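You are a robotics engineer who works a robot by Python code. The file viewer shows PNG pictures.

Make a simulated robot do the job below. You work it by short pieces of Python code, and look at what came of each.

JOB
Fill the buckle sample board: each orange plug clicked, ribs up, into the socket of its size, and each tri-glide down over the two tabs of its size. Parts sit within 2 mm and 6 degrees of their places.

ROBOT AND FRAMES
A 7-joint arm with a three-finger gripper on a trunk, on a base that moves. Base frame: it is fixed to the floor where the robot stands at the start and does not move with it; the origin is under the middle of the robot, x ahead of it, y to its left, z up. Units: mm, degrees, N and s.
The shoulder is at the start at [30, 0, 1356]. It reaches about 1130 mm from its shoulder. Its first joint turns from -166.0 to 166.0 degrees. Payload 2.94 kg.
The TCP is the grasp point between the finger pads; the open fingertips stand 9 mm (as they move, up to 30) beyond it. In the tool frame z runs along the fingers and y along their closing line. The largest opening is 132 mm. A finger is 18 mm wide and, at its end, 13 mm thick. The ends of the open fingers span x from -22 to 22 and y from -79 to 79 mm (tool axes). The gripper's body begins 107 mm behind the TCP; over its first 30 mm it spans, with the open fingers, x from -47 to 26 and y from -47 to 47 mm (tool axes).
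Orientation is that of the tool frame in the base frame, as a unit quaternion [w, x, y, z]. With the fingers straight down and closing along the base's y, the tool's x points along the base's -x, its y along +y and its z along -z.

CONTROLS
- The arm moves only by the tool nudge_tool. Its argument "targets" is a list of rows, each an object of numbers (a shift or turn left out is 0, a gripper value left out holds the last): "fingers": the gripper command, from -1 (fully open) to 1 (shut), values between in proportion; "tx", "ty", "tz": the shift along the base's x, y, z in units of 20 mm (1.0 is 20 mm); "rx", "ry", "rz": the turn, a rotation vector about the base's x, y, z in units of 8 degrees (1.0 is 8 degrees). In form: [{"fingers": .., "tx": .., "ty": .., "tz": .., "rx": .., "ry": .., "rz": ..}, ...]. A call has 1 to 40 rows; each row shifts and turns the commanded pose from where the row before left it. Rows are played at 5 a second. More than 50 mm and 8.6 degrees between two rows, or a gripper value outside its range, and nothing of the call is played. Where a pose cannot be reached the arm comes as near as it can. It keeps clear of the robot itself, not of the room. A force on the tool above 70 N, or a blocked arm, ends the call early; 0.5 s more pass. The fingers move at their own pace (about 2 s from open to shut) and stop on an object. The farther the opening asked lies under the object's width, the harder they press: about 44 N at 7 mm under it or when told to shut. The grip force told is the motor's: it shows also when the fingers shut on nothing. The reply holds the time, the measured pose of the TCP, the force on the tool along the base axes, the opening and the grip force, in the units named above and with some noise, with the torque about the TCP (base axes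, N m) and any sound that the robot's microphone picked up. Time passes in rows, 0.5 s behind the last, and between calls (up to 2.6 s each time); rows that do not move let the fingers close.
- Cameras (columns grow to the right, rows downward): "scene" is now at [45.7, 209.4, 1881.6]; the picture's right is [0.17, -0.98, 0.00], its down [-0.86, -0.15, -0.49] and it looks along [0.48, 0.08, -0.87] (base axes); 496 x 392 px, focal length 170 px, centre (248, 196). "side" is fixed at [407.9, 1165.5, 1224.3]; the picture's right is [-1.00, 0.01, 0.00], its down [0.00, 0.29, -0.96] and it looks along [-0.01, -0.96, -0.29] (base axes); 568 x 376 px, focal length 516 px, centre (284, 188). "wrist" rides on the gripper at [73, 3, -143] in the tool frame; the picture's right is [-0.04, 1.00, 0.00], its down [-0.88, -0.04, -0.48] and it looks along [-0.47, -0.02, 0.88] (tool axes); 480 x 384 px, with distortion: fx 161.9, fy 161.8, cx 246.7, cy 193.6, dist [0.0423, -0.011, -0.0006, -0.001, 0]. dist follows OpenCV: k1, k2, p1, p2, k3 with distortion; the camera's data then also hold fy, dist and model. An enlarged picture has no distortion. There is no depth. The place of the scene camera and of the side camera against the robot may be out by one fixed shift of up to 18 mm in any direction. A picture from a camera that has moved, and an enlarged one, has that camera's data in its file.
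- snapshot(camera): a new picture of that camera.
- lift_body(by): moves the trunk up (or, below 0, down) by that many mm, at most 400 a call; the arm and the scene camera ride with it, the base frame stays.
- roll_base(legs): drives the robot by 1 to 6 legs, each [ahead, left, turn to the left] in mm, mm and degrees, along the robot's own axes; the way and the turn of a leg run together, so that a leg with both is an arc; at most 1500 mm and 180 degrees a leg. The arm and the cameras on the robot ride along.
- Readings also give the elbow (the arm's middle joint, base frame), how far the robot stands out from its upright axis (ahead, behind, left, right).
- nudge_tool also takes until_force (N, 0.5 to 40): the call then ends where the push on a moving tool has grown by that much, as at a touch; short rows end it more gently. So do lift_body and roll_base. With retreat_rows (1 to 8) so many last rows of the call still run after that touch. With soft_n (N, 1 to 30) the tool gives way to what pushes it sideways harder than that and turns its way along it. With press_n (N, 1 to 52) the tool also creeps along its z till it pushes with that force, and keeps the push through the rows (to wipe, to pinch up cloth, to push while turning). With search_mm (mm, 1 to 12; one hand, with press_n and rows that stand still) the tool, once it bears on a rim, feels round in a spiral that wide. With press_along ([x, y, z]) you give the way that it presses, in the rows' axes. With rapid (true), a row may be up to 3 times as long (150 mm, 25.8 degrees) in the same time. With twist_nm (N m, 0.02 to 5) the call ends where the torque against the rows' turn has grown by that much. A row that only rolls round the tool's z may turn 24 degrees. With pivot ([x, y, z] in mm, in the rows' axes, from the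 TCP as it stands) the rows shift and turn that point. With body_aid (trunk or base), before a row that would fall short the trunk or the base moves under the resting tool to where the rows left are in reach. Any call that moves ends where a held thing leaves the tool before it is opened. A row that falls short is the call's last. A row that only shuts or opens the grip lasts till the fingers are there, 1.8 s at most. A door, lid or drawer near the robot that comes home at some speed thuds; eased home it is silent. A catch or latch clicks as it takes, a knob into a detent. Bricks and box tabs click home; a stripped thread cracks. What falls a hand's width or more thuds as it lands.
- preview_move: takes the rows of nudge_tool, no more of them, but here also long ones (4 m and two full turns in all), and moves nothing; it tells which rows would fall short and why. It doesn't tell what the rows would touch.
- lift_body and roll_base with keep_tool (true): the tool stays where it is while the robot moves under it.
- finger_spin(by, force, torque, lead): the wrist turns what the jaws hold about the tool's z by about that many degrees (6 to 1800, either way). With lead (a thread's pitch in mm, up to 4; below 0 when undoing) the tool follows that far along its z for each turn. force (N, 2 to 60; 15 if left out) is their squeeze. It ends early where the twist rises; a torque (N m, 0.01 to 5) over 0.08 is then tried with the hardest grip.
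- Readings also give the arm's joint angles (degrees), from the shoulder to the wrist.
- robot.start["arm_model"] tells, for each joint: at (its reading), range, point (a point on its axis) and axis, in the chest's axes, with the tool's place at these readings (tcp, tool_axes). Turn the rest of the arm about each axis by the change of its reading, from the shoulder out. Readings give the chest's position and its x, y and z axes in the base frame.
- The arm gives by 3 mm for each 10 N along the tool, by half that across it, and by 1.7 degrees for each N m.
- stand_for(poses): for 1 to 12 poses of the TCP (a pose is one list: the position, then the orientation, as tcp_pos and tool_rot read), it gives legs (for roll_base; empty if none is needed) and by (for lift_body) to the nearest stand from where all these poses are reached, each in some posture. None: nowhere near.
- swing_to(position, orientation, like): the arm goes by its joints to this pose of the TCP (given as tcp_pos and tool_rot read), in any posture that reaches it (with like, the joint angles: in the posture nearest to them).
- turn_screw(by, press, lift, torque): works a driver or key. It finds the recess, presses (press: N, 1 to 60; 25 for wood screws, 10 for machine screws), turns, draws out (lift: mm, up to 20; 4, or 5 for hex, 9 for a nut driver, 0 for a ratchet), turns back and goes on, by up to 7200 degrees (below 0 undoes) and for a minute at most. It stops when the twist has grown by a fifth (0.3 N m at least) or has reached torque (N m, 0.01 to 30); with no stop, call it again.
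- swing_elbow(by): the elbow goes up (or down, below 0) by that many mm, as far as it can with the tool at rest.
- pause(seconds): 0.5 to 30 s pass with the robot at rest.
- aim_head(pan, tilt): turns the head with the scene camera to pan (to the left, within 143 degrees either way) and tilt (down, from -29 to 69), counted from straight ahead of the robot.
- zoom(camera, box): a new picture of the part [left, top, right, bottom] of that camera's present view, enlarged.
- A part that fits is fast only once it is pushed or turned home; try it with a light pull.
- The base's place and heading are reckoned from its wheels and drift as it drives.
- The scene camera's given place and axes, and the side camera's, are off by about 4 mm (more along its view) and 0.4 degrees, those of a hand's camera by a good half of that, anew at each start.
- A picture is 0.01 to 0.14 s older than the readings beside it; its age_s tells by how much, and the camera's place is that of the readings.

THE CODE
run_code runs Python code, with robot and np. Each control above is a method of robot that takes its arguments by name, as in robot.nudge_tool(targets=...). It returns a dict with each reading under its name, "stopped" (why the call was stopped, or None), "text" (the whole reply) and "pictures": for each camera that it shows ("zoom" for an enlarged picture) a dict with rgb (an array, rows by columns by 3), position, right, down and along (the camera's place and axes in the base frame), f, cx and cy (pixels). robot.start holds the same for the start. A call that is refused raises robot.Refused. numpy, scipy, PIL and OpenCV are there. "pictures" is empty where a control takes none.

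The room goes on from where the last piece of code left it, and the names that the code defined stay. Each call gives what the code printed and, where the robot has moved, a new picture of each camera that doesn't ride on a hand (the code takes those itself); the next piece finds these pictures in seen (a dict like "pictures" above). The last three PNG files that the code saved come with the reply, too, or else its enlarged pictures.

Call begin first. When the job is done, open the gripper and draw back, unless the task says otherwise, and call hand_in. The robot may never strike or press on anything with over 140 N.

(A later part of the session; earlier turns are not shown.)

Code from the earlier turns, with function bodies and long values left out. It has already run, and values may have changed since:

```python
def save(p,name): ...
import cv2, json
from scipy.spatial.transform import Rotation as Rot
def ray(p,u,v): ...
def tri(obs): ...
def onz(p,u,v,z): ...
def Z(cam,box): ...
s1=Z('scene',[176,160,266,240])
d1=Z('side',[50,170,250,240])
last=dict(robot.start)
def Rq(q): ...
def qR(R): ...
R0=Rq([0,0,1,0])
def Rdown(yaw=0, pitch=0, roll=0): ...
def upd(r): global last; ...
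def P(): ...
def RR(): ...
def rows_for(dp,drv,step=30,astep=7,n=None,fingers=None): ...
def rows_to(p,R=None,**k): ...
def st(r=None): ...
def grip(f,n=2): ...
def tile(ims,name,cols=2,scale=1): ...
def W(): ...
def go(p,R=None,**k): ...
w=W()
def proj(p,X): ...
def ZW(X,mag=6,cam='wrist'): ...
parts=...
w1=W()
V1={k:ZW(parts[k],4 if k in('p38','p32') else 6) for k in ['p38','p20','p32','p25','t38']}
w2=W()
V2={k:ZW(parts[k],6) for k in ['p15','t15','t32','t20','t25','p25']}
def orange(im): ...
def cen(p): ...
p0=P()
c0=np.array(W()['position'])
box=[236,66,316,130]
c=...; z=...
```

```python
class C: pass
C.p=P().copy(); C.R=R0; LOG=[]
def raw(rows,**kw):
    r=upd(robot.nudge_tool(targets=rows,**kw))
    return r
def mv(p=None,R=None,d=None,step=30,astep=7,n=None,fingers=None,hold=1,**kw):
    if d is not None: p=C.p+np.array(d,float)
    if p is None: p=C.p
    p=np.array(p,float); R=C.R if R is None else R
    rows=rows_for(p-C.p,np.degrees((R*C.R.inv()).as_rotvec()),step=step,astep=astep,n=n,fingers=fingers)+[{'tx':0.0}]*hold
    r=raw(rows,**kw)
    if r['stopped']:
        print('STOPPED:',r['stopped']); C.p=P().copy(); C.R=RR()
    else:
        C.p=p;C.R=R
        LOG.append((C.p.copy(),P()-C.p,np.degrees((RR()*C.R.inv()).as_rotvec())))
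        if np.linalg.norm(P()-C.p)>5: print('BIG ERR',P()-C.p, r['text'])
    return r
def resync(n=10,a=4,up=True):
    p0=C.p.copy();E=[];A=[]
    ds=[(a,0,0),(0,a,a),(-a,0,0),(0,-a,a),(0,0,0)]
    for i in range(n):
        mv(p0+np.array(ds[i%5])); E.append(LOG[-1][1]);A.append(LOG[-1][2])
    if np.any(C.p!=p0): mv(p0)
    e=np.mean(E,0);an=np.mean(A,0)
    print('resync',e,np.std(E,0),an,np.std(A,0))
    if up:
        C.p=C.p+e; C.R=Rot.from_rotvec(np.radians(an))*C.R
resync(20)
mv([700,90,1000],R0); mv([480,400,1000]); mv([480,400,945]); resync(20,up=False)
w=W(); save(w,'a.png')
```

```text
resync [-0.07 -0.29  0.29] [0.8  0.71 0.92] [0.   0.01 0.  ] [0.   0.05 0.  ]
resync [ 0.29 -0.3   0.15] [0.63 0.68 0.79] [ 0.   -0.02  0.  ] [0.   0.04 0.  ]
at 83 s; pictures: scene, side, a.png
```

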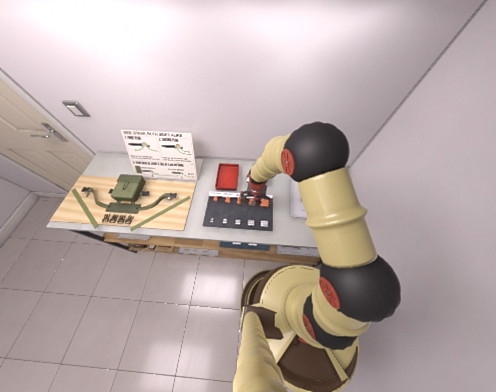

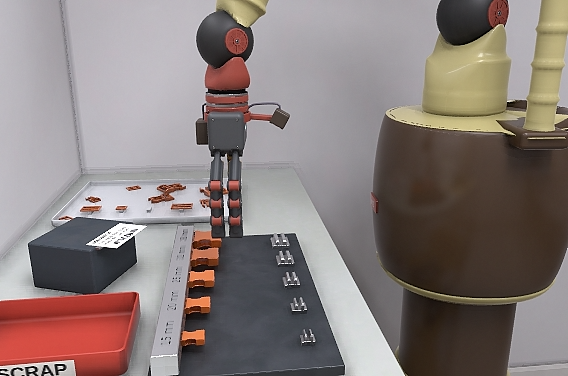

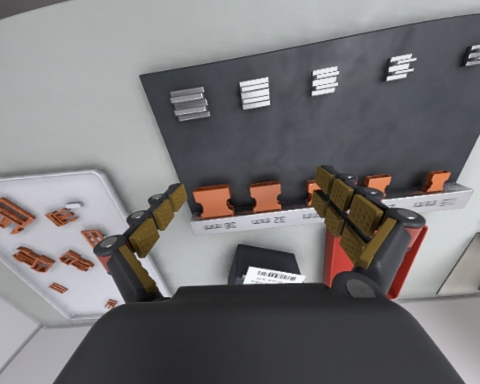

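```python
class HE: pass
HE.t=np.array([73.,3.,-143.])
M=R0.inv().as_matrix()@np.stack([w['right'],w['down'],w['along']],1)
HE.R=Rot.from_matrix(M)
def fix(p):
    Rm=(p['cR']*HE.R).as_matrix()
    p['position']=p['cp']+p['cR'].apply(HE.t); p['right'],p['down'],p['along']=Rm[:,0],Rm[:,1],Rm[:,2]
    return p
def tag(p):
    p=dict(p); p['rep']={k:np.array(p[k]) for k in ('position','right','down','along')}
    p['cp']=C.p.copy();p['cR']=C.R;p['tcp']=P()
    return fix(p)
def W(): return tag(robot.snapshot(camera='wrist')['pictures']['wrist'])
WK=dict(f=161.9,fy=161.8,cx=246.7,cy=193.6,dist=np.array([0.0423,-0.011,-0.0006,-0.001,0]))
def ZW(X,mag=6):
    p=fix(dict(WK,cp=C.p,cR=C.R))
    u,v=proj(p,X)[0]; h,w_=384,480
    bw,bh=w_/mag/2,h/mag/2
    u=min(max(u,bw),w_-bw);v=min(max(v,bh),h-bh)
    return tag(Z('wrist',[u-bw,v-bh,u+bw,v+bh]))
X=onz(w,268,221,885); print(X)
T=np.array([X[0]-15,X[1],885.])
CAL=[]
def lookpose(T,R,dist,ang):
    # target lies at 'ang' degrees from the tool's z (toward -x), dist from the camera
    d=np.array([-np.sin(np.radians(ang)),0,np.cos(np.radians(ang))])
    return T-R.apply(HE.t+dist*d)
poses=[(0,0,0,220,20),(0,0,0,220,0),(0,0,0,260,35),(40,0,0,230,22),(80,0,0,230,15),(110,0,0,250,28),(-40,0,0,230,22),(-80,0,0,230,15),(-120,0,0,250,28),(-160,0,0,230,15),(-80,15,0,250,20),(0,20,0,250,20),(0,-20,0,250,20),(0,0,20,250,20),(0,0,-20,250,20),(0,0,0,320,20)]
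for y,pi,ro,di,an in poses:
    R=Rdown(y,pi,ro); p=lookpose(T,R,di,an); 
    tips=[p+R.apply([a,b,9]) for a in(-22,22) for b in(-79,79)]
    print((y,pi,ro),p,min(t[2] for t in tips))
```

```text
[567.89 430.49 885.  ]
(0, 0, 0) [550.65 427.49 948.73] 939.7323765728999
(0, 0, 0) [625.89 427.49 962.  ] 953.0
(0, 0, 0) [476.76 427.49 954.98] 945.9795315151379
(40, 0, 0) [544.74 419.73 955.25] 946.2522865503611
(80, 0, 0) [558.19 443.23 964.16] 955.1629400464857
(110, 0, 0) [570.89 389.82 962.74] 953.7368982147318
(-40, 0, 0) [540.89 436.65 955.25] 946.2522865503611
(-80, 0, 0) [552.28 416.7  964.16] 955.1629400464857
(-120, 0, 0) [572.48 470.41 962.74] 953.7368982147318
(-160, 0, 0) [539.21 428.7  964.16] 955.1629400464857
(-80, 15, 0) [551.97 418.43 977.03] 962.6401396422585
(0, 20, 0) [572.58 427.49 975.66] 959.6748080246034
(0, -20, 0) [509.7  427.49 967.1 ] 951.1208597298956
(0, 0, 20) [540.39 459.11 972.41] 936.9287461376633
(0, 0, -20) [540.39 396.23 970.35] 934.8766252777093
(0, 0, 0) [ 516.45  427.49 1042.7 ] 1033.7016386514906
at 83 s; pictures: none, as the robot has not moved
```

```python
print('label',tri([(s1,305,125),(d1,190,270)]))
mv([480,400,990])
for y,pi,ro,di,an in poses:
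    R=Rdown(y,pi,ro); p=lookpose(T,R,di+30,an)
    pv=robot.preview_move(targets=rows_for(p-C.p,np.degrees((R*C.R.inv()).as_rotvec())))['text']
    if 'every row' not in pv: print('skip',y,pi,ro,pv); continue
    mv(p,R,hold=3)
    CAL.append(ZW(T,3)); print(y,pi,ro,LOG[-1][1],LOG[-1][2])
tile(CAL,'a.png',4,0.8)
```

```text
label (array([651.01, 418.2 , 916.57]), [7.4, 7.4])
0 0 0 [-0.19 -0.19 -0.82] [0. 0. 0.]
0 0 0 [-1.49 -0.19 -1.  ] [0. 0. 0.]
0 0 0 [-0.26 -1.89  0.45] [0. 0. 0.]
40 0 0 [ 0.07 -1.61  0.23] [ 0.11  0.04 -0.01]
80 0 0 [ 2.66  0.41 -0.44] [0.09 0.07 0.02]
110 0 0 [1.39 0.21 0.17] [0.26 0.38 0.11]
-40 0 0 [ 1.32 -0.87  1.13] [-0.15 -0.07  0.01]
-80 0 0 [ 2.07  1.06 -1.44] [-0.32 -0.03  0.23]
-120 0 0 [ 0.98 -0.21 -1.03] [-0.06  0.1  -0.1 ]
skip -160 0 0 would fall short: row 5, 6 (row 5: joint 7 at its end (1 is at the shoulder); short by 10.0 mm and 8.0 degrees; another posture of the arm reaches the last pose; with body_aid the robot looks for a place from which the rows are in reach)
-80 15 0 [ 1.28 -0.51  0.59] [-0.31 -0.19 -0.04]
0 20 0 [ 2.52 -0.19 -0.66] [-0.11 -0.08  0.02]
0 -20 0 [ 0.88 -1.49  0.02] [ 0.23 -0.15  0.04]
0 0 20 [ 0.57 -1.05 -0.2 ] [ 0.08 -0.02 -0.11]
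0 0 -20 [ 1.17 -0.49  0.16] [ 0.04  0.13 -0.09]
0 0 0 [ 0.81  0.91 -1.79] [ 0.23  0.   -0.23]
at 117 s; pictures: scene, side, a.png
```

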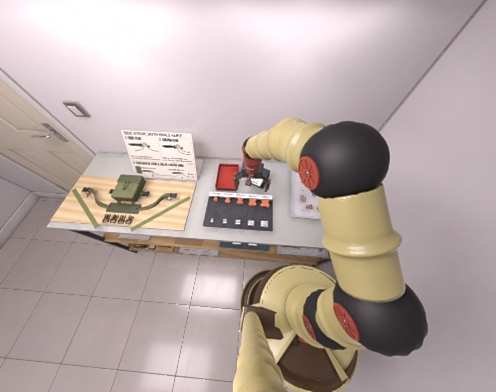

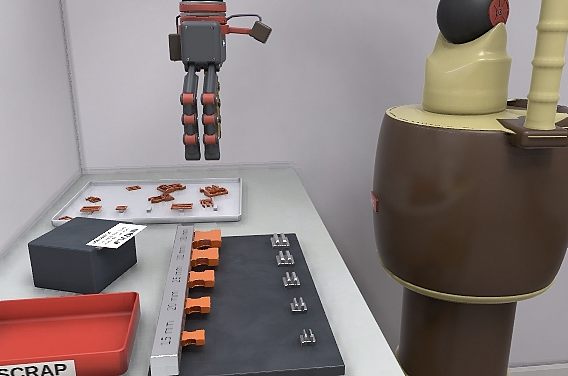

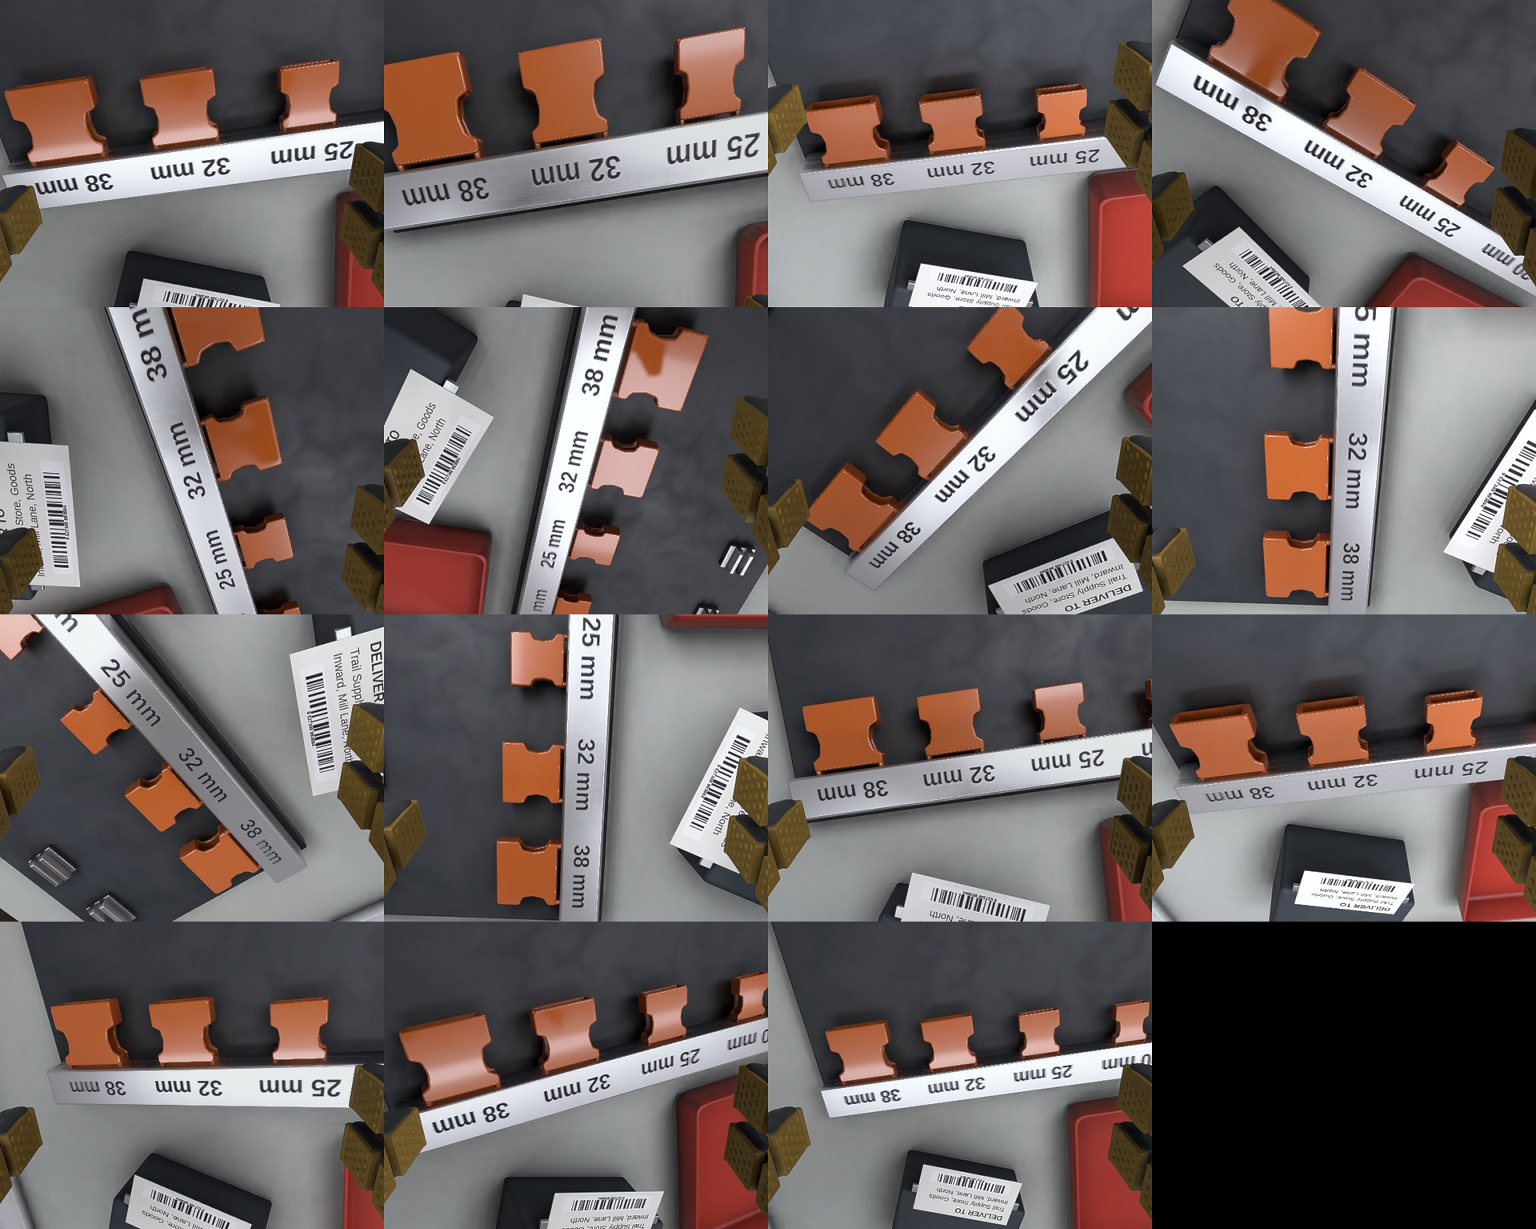

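```python
from scipy.optimize import least_squares
def ortho(p,c,half=(40,40),res=0.2,yaw=0):
    # picture: up = +x' (ahead), left = +y'
    nx=int(2*half[0]/res);ny=int(2*half[1]/res)
    a=half[0]-(np.arange(nx)+.5)*res; b=half[1]-(np.arange(ny)+.5)*res
    A,B=np.meshgrid(a,b,indexing='ij'); cs,sn=np.cos(np.radians(yaw)),np.sin(np.radians(yaw))
    X=np.stack([c[0]+cs*A-sn*B,c[1]+sn*A+cs*B,np.full(A.shape,c[2])],-1)
    uv=proj(p,X.reshape(-1,3)).reshape(nx,ny,2).astype(np.float32)-PO
    return cv2.remap(p['rgb'],uv[...,0],uv[...,1],cv2.INTER_CUBIC)
PO=0.5
best=None
def hp(im):
    g=np.log(cv2.cvtColor(im,cv2.COLOR_RGB2GRAY).astype(np.float32)+10); return g-cv2.GaussianBlur(g,(0,0),10)
print(tri([(CAL[0],190/0.8,168/0.8),(CAL[7],(1357-1152)/.8,(482-307)/.8),(CAL[4],180/.8,(462-307)/.8)]))
Xl=tri([(CAL[0],190/0.8,168/0.8),(CAL[7],(1357-1152)/.8,(482-307)/.8),(CAL[4],180/.8,(462-307)/.8)])[0]
tile([ortho(p,Xl,(25,110),0.3,5) for p in CAL],'a.png',2)
```

```text
(array([559.15, 425.87, 903.87]), [4.42, 4.29, 0.14])
at 117 s; pictures: a.png
```

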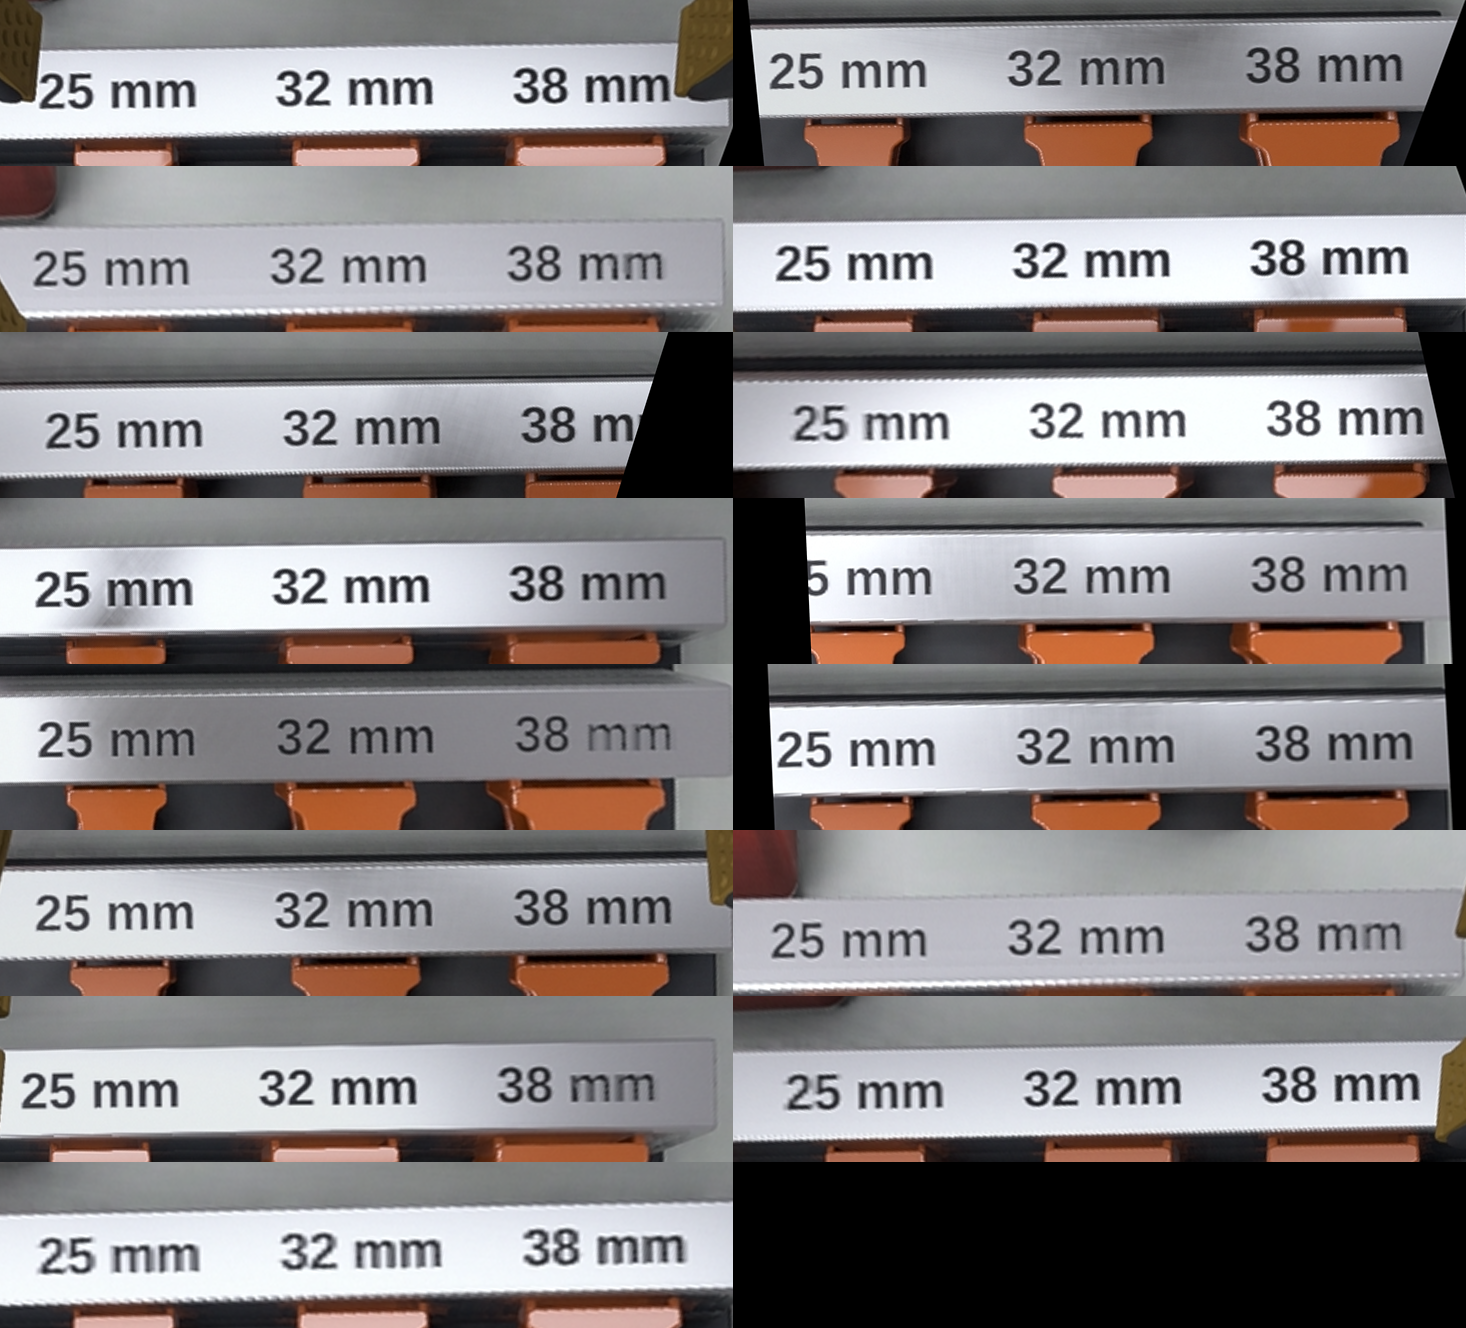

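```python
def o2w(c,half,res,yaw,col,row):
    A=half[0]-(row+.5)*res;B=half[1]-(col+.5)*res; cs,sn=np.cos(np.radians(yaw)),np.sin(np.radians(yaw))
    return np.array([c[0]+cs*A-sn*B,c[1]+sn*A+cs*B,c[2]])
def match(im,t):
    m=cv2.matchTemplate(im,t,cv2.TM_CCOEFF_NORMED); _,s,_,(x,y)=cv2.minMaxLoc(m)
    dx=dy=0
    if 0<x<m.shape[1]-1: dx=.5*(m[y,x-1]-m[y,x+1])/(m[y,x-1]-2*m[y,x]+m[y,x+1])
    if 0<y<m.shape[0]-1: dy=.5*(m[y-1,x]-m[y+1,x])/(m[y-1,x]-2*m[y,x]+m[y+1,x])
    return x+dx,y+dy,s
def calib(Xl,yaw=5):
    half=(25,110);res=0.2
    O=[hp(ortho(p,Xl,half,res,yaw)) for p in CAL]
    ref=O[10]; obs=[]
    cs=[(int(c*1.5),int(82*1.5)) for c in (62,150,302,390,540,628)]
    for j,(cx,cy) in enumerate(cs):
        t=ref[cy-38:cy+38,cx-50:cx+50]
        for i,o in enumerate(O):
            x0=max(cx-50-45,0);y0=max(cy-38-45,0)
            x,y,s=match(o[y0:cy+38+45,x0:cx+50+45],t)
            if s>0.8:
                X=o2w(Xl,half,res,yaw,x0+x+49.5,y0+y+37.5); obs.append((i,j,proj(CAL[i],X)[0]))
    return obs,np.array([o2w(Xl,half,res,yaw,*c) for c in cs])
obs,X0=calib(Xl); print(len(obs))
t0=HE.t.copy();Rc0=HE.R
def resid(x,mode):
    HE.t=t0+x[:3];HE.R=Rc0*Rot.from_rotvec(np.radians(x[3:6])); X=X0+x[6:24].reshape(6,3)
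    ps=[]
    for p in CAL:
        q=dict(p)
        if mode=='rep':
            q['cR']=Rot.from_matrix(np.stack([p['rep'][k] for k in('right','down','along')],1))*Rc0.inv()
        ps.append(fix(q))
    return np.concatenate([(proj(ps[i],X[j])[0]-uv)*np.linalg.norm(X[j]-ps[i]['position'])/ps[i]['f'] for i,j,uv in obs])
for mode in ['rep','cmd']:
    s=least_squares(resid,np.zeros(24),args=(mode,),loss='soft_l1',f_scale=0.5)
    e=resid(s.x,mode).reshape(-1,2); print(mode,s.x[:6],e.std(0)); print(X0+s.x[6:].reshape(6,3))
    for i in range(len(CAL)): print(i,np.mean([e[k] for k,o in enumerate(obs) if o[0]==i],0),end=' | ')
    print()
```

```text
88
rep [ 4.   -6.06 -1.83  0.04  0.74  0.24] [0.6  0.79]
[[549.76 519.42 892.6 ]
 [552.18 491.67 892.41]
 [556.36 443.69 892.28]
 [558.75 415.95 892.24]
 [562.84 368.74 892.12]
 [565.34 341.15 892.  ]]
0 [ 0.88 -0.53] | 1 [-0.27 -1.75] | 2 [-1.09 -1.36] | 3 [ 0.32 -0.54] | 4 [-0.64  1.09] | 5 [-0.01  0.01] | 6 [0.68 0.47] | 7 [-0.18  0.12] | 8 [-0.43 -0.28] | 9 [0.54 0.42] | 10 [-0.1   1.25] | 11 [-0.36  0.05] | 12 [-0.63  0.49] | 13 [ 0.38 -0.05] | 14 [ 0.86 -0.03] | 
cmd [ 3.38 -8.22 -2.89  0.16  1.26  0.33] [0.68 0.91]
[[549.62 519.63 893.34]
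 [552.2  491.81 892.97]
 [556.5  443.71 892.76]
 [558.95 415.95 892.74]
 [563.17 368.76 892.55]
 [565.7  341.19 892.34]]
0 [ 0.64 -0.74] | 1 [-0.43 -1.99] | 2 [-1.57 -1.45] | 3 [ 0.28 -0.37] | 4 [-0.55  1.15] | 5 [0.03 0.34] | 6 [0.77 0.42] | 7 [-0.06  0.15] | 8 [-0.55 -0.55] | 9 [0.98 0.85] | 10 [-0.48  1.12] | 11 [0.01 0.14] | 12 [-0.57  0.3 ] | 13 [0.48 0.07] | 14 [ 0.52 -0.27] |
at 117 s; pictures: none, as the robot has not moved
```

```python
HE.t=t0.copy();HE.R=Rc0
mv([450,430,1030],R0)
FP={}
for wd in [100,60,30,0]:
    grip(1-wd/66,3)
    FP[wd]=(last['width'],tag(Z('wrist',[247-40-wd*0.5,195-32-wd*0.4,247+40+wd*0.5,195+32+wd*0.4])))
def toolcam(p):
    q=dict(p);q['cp']=np.zeros(3);q['cR']=Rot.identity();return fix(q)
def draw(p,segs,col=(0,255,0),s=2,im=None):
    if im is None: im=cv2.resize(p['rgb'],None,fx=s,fy=s,interpolation=cv2.INTER_CUBIC)
    for sg in segs:
        uv=(proj(p,sg)*s-0.5)
        cv2.polylines(im,[np.round(uv*16).astype(np.int32)],False,col,1,cv2.LINE_AA,4)
    return im
ims=[]
for wd,(wm,p) in FP.items():
    q=toolcam(p); zt={100:20,60:27,30:29.5,0:30}[wd]
    segs=[[(a,y,zt-20),(a,y,zt),(b,y,zt),(b,y,zt-20)] for a,b,y in[(-9,9,-wm/2),(4,22,wm/2),(-22,-4,wm/2)]]
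    ims.append(draw(q,segs)); print(wm)
tile(ims,'a.png',2)
```

```text
99.8
59.9
30.1
0.3
at 125 s; pictures: scene, side, a.png
```

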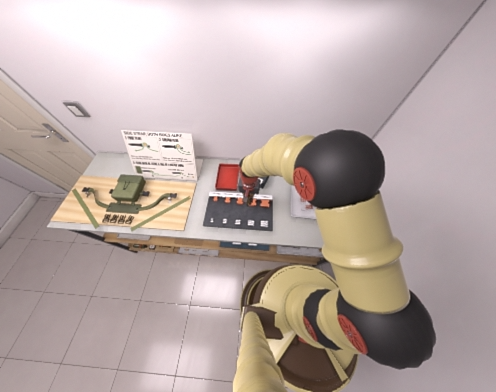

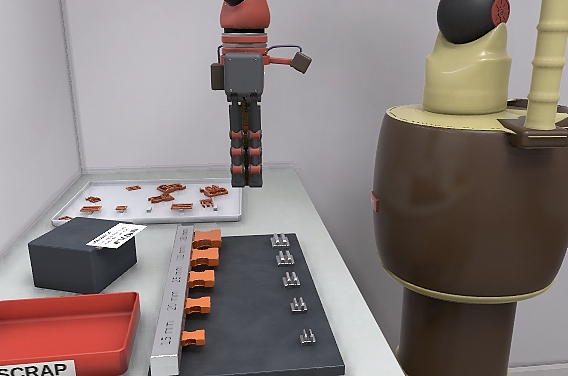

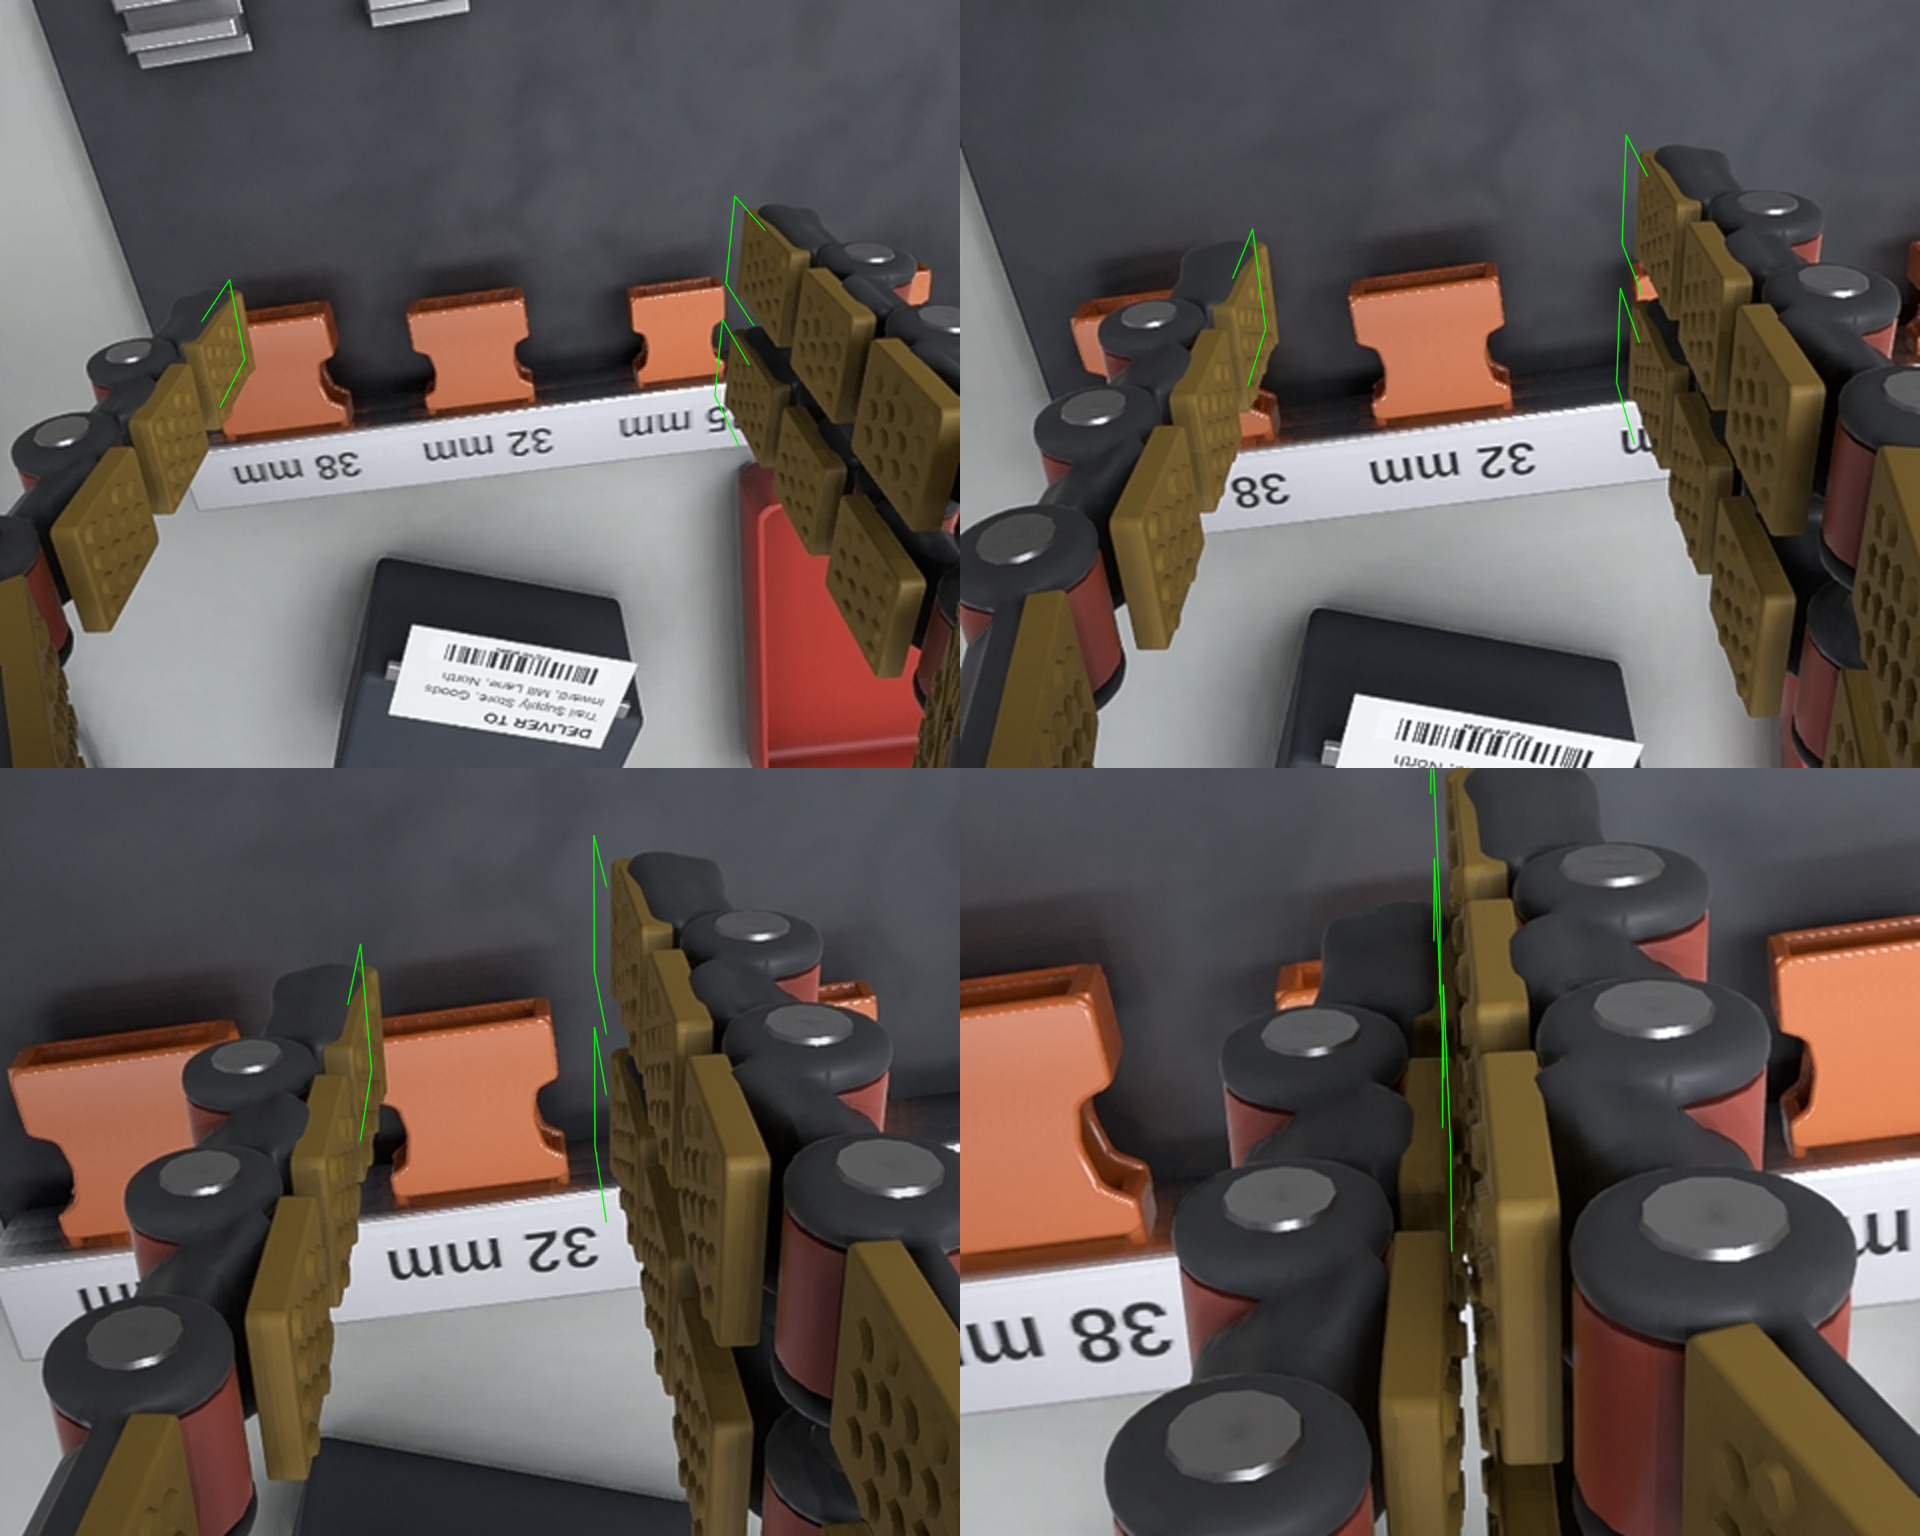

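```python
grip(-1,1)
XL=np.array([557.5,430,892.3]); 
pa=np.array([545,428,965.]); mv(pa,R0,hold=3)
ref=ZW(XL,6); half=(12,28)
tm=hp(ortho(ref,XL,half,0.1,5))[60:-60,60:-60]
def shift(p):
    x,y,s=match(hp(ortho(p,XL,half,0.1,5)),tm); return np.array([(y-60)*.1,(x-60)*.1]) # where the hand is, relative to ref
REP=[]
for d,yw in [((20,0,0),0),((-20,0,0),0),((0,20,0),0),((0,-20,0),0),((0,0,20),0),((20,0,0),0),((-20,0,0),0),((0,20,0),0),((0,-20,0),0),((0,0,0),20),((0,0,0),-20),((0,0,0),20),((0,0,0),-20),((0,-200,60),0),((-100,100,60),0),((0,0,20),0)]:
    mv(pa+d,Rdown(yw)); mv(pa,R0,hold=3); p=ZW(XL,6); a=shift(p)
    robot.pause(seconds=1); b=shift(ZW(XL,6))
    print(d,yw,'img',a,b,'read',LOG[-1][1],LOG[-1][2],'cam',p['rep']['position']-p['position'],last['joint angles'])
```

```text
(20, 0, 0) 0 img [1.63 0.08] [1.   0.83] read [ 1.1 -0.5  1.4] [ 0.    0.11 -0.11] cam [ 2.2 -1.3  5.2] [-28.2, 21.5, 38.3, 82.8, 0.2, 37.1, 28.2]
(-20, 0, 0) 0 img [-0.79  0.9 ] [-0.09  0.82] read [-0.7 -1.  -0.4] [ 0.    0.11 -0.11] cam [0.5 0.6 2.9] [-28.4, 21.6, 38.4, 82.9, 0.2, 36.9, 28.3]
(0, 20, 0) 0 img [0.19 0.96] [0.18 0.55] read [ 1.4 -1.1 -1.5] [ 0.    0.11 -0.11] cam [ 0.4 -0.3  0.8] [-28.3, 21.7, 38.4, 82.9, 0.2, 36.9, 28.2]
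(0, -20, 0) 0 img [-0.34  0.08] [-0.42  0.97] read [ 0.1 -1.5 -1.1] [ 0.    0.11 -0.11] cam [ 0.8 -0.6 -0.3] [-28.3, 21.8, 38.4, 82.9, 0.2, 36.8, 28.2]
(0, 0, 20) 0 img [0.37 0.25] [0.56 0.39] read [ 1.4 -0.9 -0.5] [ 0.    0.11 -0.11] cam [ 1.5 -0.7  0. ] [-28.3, 21.8, 38.3, 82.8, 0.2, 36.9, 28.2]
(20, 0, 0) 0 img [1.28 0.45] [0.93 0.49] read [ 2.7 -1.4 -0.2] [ 0.    0.11 -0.11] cam [ 2.6 -1.2  0.5] [-28.2, 21.8, 38.3, 82.8, 0.2, 36.9, 28.2]
(-20, 0, 0) 0 img [-0.09  1.37] [0.13 1.39] read [ 0.4 -0.5  1. ] [ 0.    0.11 -0.11] cam [0.  0.6 0.9] [-28.4, 21.7, 38.2, 82.9, 0.2, 36.9, 28.3]
(0, 20, 0) 0 img [-0.21  2.18] [-0.28  1.93] read [ 0.4  0.6 -0.7] [ 0.    0.11 -0.11] cam [0.9 1.  0.9] [-28.4, 21.8, 38.2, 82.9, 0.2, 36.8, 28.3]
(0, -20, 0) 0 img [-0.53  1.7 ] [-0.52  2.  ] read [ 0.  -1.2 -0.3] [ 0.    0.11 -0.11] cam [0.7 0.8 0.7] [-28.4, 21.8, 38.2, 82.9, 0.2, 36.8, 28.4]
(0, 0, 0) 20 img [-0.63  1.71] [-0.54  1.64] read [-0.2  0.1  0.7] [ 0.46  0.11 -0.23] cam [0.2 0.  2.7] [-28.3, 21.7, 38.2, 83.1, 0.6, 36.7, 28.0]
(0, 0, 0) -20 img [0.1 1.8] [0.17 1.72] read [ 0.5 -0.2  0.6] [-0.11  0.   -0.34] cam [0.4 1.4 1.5] [-28.5, 21.8, 38.0, 83.2, -0.1, 36.8, 28.8]
(0, 0, 0) 20 img [-0.11  1.79] [-0.2   1.83] read [-0.4 -0.1  0.8] [ 0.   -0.23 -0.11] cam [-1.6  1.6  1.1] [-28.5, 21.6, 38.1, 83.5, -0.1, 36.3, 28.6]
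(0, 0, 0) -20 img [0.37 1.83] [0.34 1.86] read [ 1.5 -0.9  0.2] [ 0.11 -0.34 -0.11] cam [-1.  -0.3  0.8] [-28.4, 21.7, 38.0, 83.4, 0.1, 36.3, 28.3]
(0, -200, 60) 0 img [0.67 1.57] [0.55 1.19] read [ 1.6 -1.6  0.2] [ 0.11 -0.34 -0.11] cam [-0.9 -0.4  1.2] [-28.4, 21.8, 37.8, 83.6, 0.0, 36.3, 28.3]
(-100, 100, 60) 0 img [2.63 2.41] [2.71 2.5 ] read [2.1 0.7 1.3] [ 0.11 -0.34 -0.11] cam [2.7 2.  3.1] [-28.4, 22.0, 37.5, 83.4, 0.1, 36.6, 28.3]
(0, 0, 20) 0 img [0.31 0.53] [0.49 0.6 ] read [ 1.1 -2.6  0.7] [ 0.11 -0.34 -0.11] cam [0.6 0.4 0.8] [-28.3, 21.8, 37.7, 83.7, 0.1, 36.3, 28.2]
at 182 s; pictures: scene, side, 311_zoom.png, 314_zoom.png, 316_zoom.png
```

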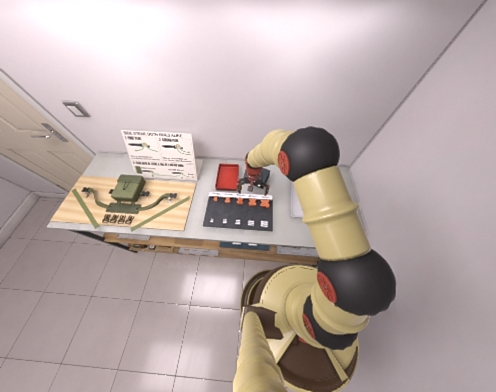

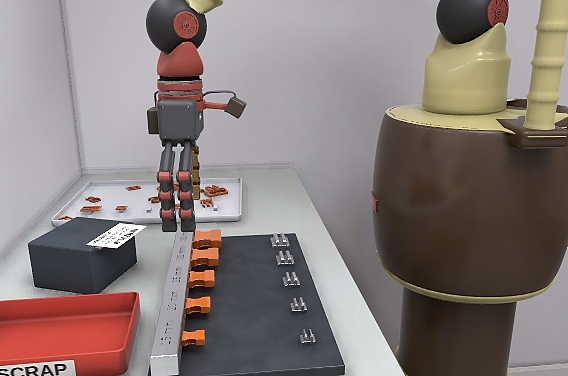

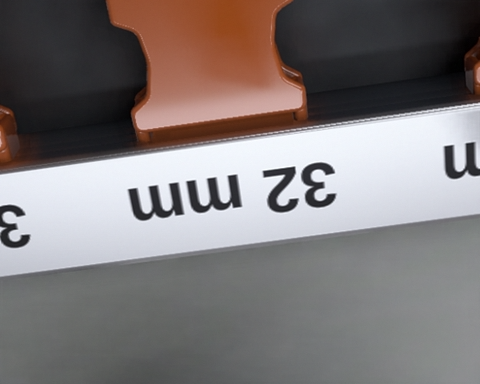

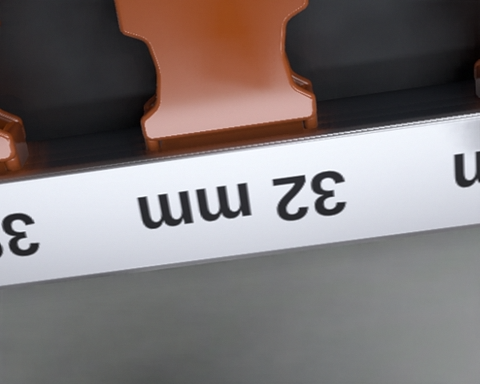

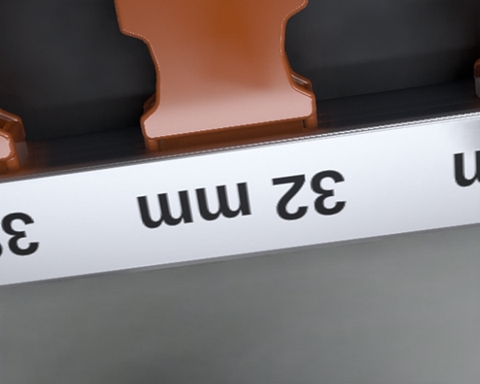

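```python
def resid2(x):
    HE.t=t0+x[:3];HE.R=Rc0*Rot.from_rotvec(np.radians(x[3:6])); X=X0+x[6:24].reshape(6,3)
    dv=x[24:].reshape(-1,6); ps=[]
    for p,d in zip(CAL,dv):
        q=dict(p); q['cR']=Rot.from_rotvec(np.radians(d[3:]))*Rot.from_matrix(np.stack([p['rep'][k] for k in('right','down','along')],1))*Rc0.inv()
        q['cp']=(p['cp']+p['tcp'])/2+d[:3]; ps.append(fix(q))
    e=np.concatenate([(proj(ps[i],X[j])[0]-uv)/0.25 for i,j,uv in obs])
    # closed pads: contact plane seen at column (1455-960)/2, row (900-768)/2 and lower down
    q=toolcam(FP[0][1]); pe=[]
    for u,v in [((1452-960)/2,(860-768)/2),((1467-960)/2,(1400-768)/2)]:
        o,d=ray(q,u,v); s_=(15-o[0])/d[0]; pe.append((o+s_*d)[1]/0.25)
    return np.concatenate([e,x[:3]/2.5,x[3:6]/0.25,(dv[:,:3]/0.8).ravel(),(dv[:,3:]/0.1).ravel(),pe])
s=least_squares(resid2,np.zeros(24+6*len(CAL)),loss='soft_l1',f_scale=2)
e=resid2(s.x); print(s.x[:6],e[:176].std()*0.25,e[-2:]*.25); print(X0+s.x[6:24].reshape(6,3)); print(s.x[24:].reshape(-1,6))
cov=np.linalg.inv(s.jac.T@s.jac); print(np.sqrt(np.diag(cov))[:9])
ims=[]
for wd,(wm,p) in FP.items():
    q=toolcam(p); zt={100:20,60:27,30:29.5,0:30}[wd]
    segs=[[(a,y,zt-20),(a,y,zt),(b,y,zt),(b,y,zt-20)] for a,b,y in[(-9,9,-wm/2),(4,22,wm/2),(-22,-4,wm/2)]]
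    ims.append(draw(q,segs))
tile(ims[1:3],'a.png',2)
```

```text
[ 3.22 -1.72 -0.29 -0.01 -0.05 -0.03] 0.030422807927247237 [-0.33  0.09]
[[550.48 518.82 891.87]
 [552.88 491.26 891.89]
 [557.04 443.65 891.93]
 [559.45 416.08 891.94]
 [563.56 369.07 891.95]
 [565.97 341.47 891.98]]
[[-0.16  0.28  0.71  0.02  0.   -0.03]
 [-0.67 -0.71  0.32 -0.01  0.02 -0.02]
 [-0.87 -0.46  0.02  0.01  0.02 -0.04]
 [ 0.25  0.11 -0.16 -0.03 -0.01  0.07]
 [ 0.65  0.1   0.29  0.01 -0.02  0.  ]
 [ 0.56 -0.33  0.11  0.01 -0.01 -0.01]
 [ 0.03  0.47 -0.01 -0.01 -0.   -0.02]
 [-1.03 -0.39  0.54 -0.03  0.02  0.02]
 [-0.45  0.38 -0.08  0.02  0.01 -0.02]
 [ 0.25 -0.04 -0.43  0.01 -0.01 -0.  ]
 [ 0.41 -0.26 -0.3  -0.02 -0.01 -0.01]
 [-0.07  0.19 -0.19 -0.03  0.    0.04]
 [ 0.79 -0.42 -0.27  0.   -0.02  0.01]
 [-0.35  0.18  0.12  0.01  0.01 -0.02]
 [ 0.52  0.94 -0.65  0.04 -0.02  0.04]]
[0.7  0.34 1.52 0.1  0.1  0.17 0.4  0.53 1.09]
at 182 s; pictures: a.png
```

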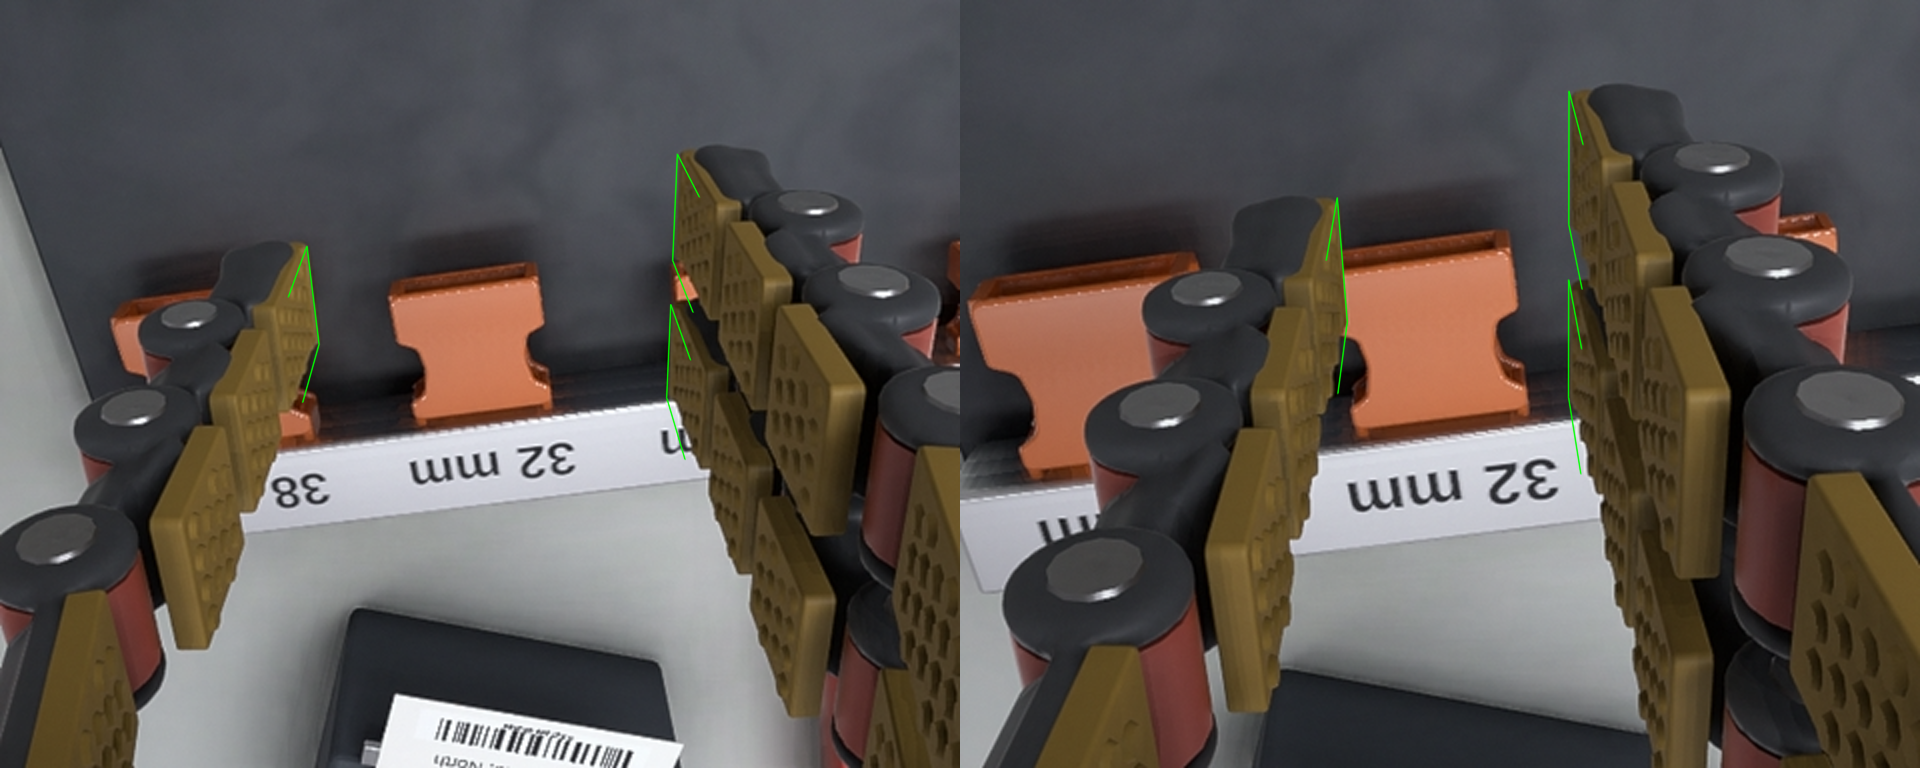

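```python
BY=5.0; bx=np.array([np.cos(np.radians(BY)),np.sin(np.radians(BY)),0]); by=np.array([-bx[1],bx[0],0]); bz=np.array([0,0,1.])
B0=np.array([558.2,429.9,0])   # rail, near the 32 label
def B(u,v,z): return B0+u*bx+v*by+z*bz
def toB(X):
    X=np.array(X,float); return np.stack([(X-B0)@bx,(X-B0)@by,X[...,2]],-1)
SZ=[38,32,25,20,15]; V={38:-75,32:0,25:75,20:150,15:225}
RB=Rdown(BY)
SF={};ST={};TT={};TF={}
def settle(t=0.8): upd(robot.pause(seconds=t))
for s_ in SZ:
    mv(B(-125,V[s_],915) if s_!=38 else B(-125,V[s_],965),RB)
    if s_==38: mv(B(-125,V[s_],915))
    settle(); SF[s_]=ZW(B(-40,V[s_],875),6); TF[s_]=ZW(B(-165,V[s_],865),6)
mv(d=(0,0,35))
for s_ in SZ[::-1]:
    mv(B(40,V[s_],950),RB); settle(); ST[s_]=ZW(B(-32,V[s_],878),6)
tile([SF[k] for k in SZ],'a.png',3); tile([ST[k] for k in SZ],'b.png',3); tile([TF[k] for k in SZ],'c.png',3)
```

```text
at 205 s; pictures: scene, side, a.png, b.png, c.png
```

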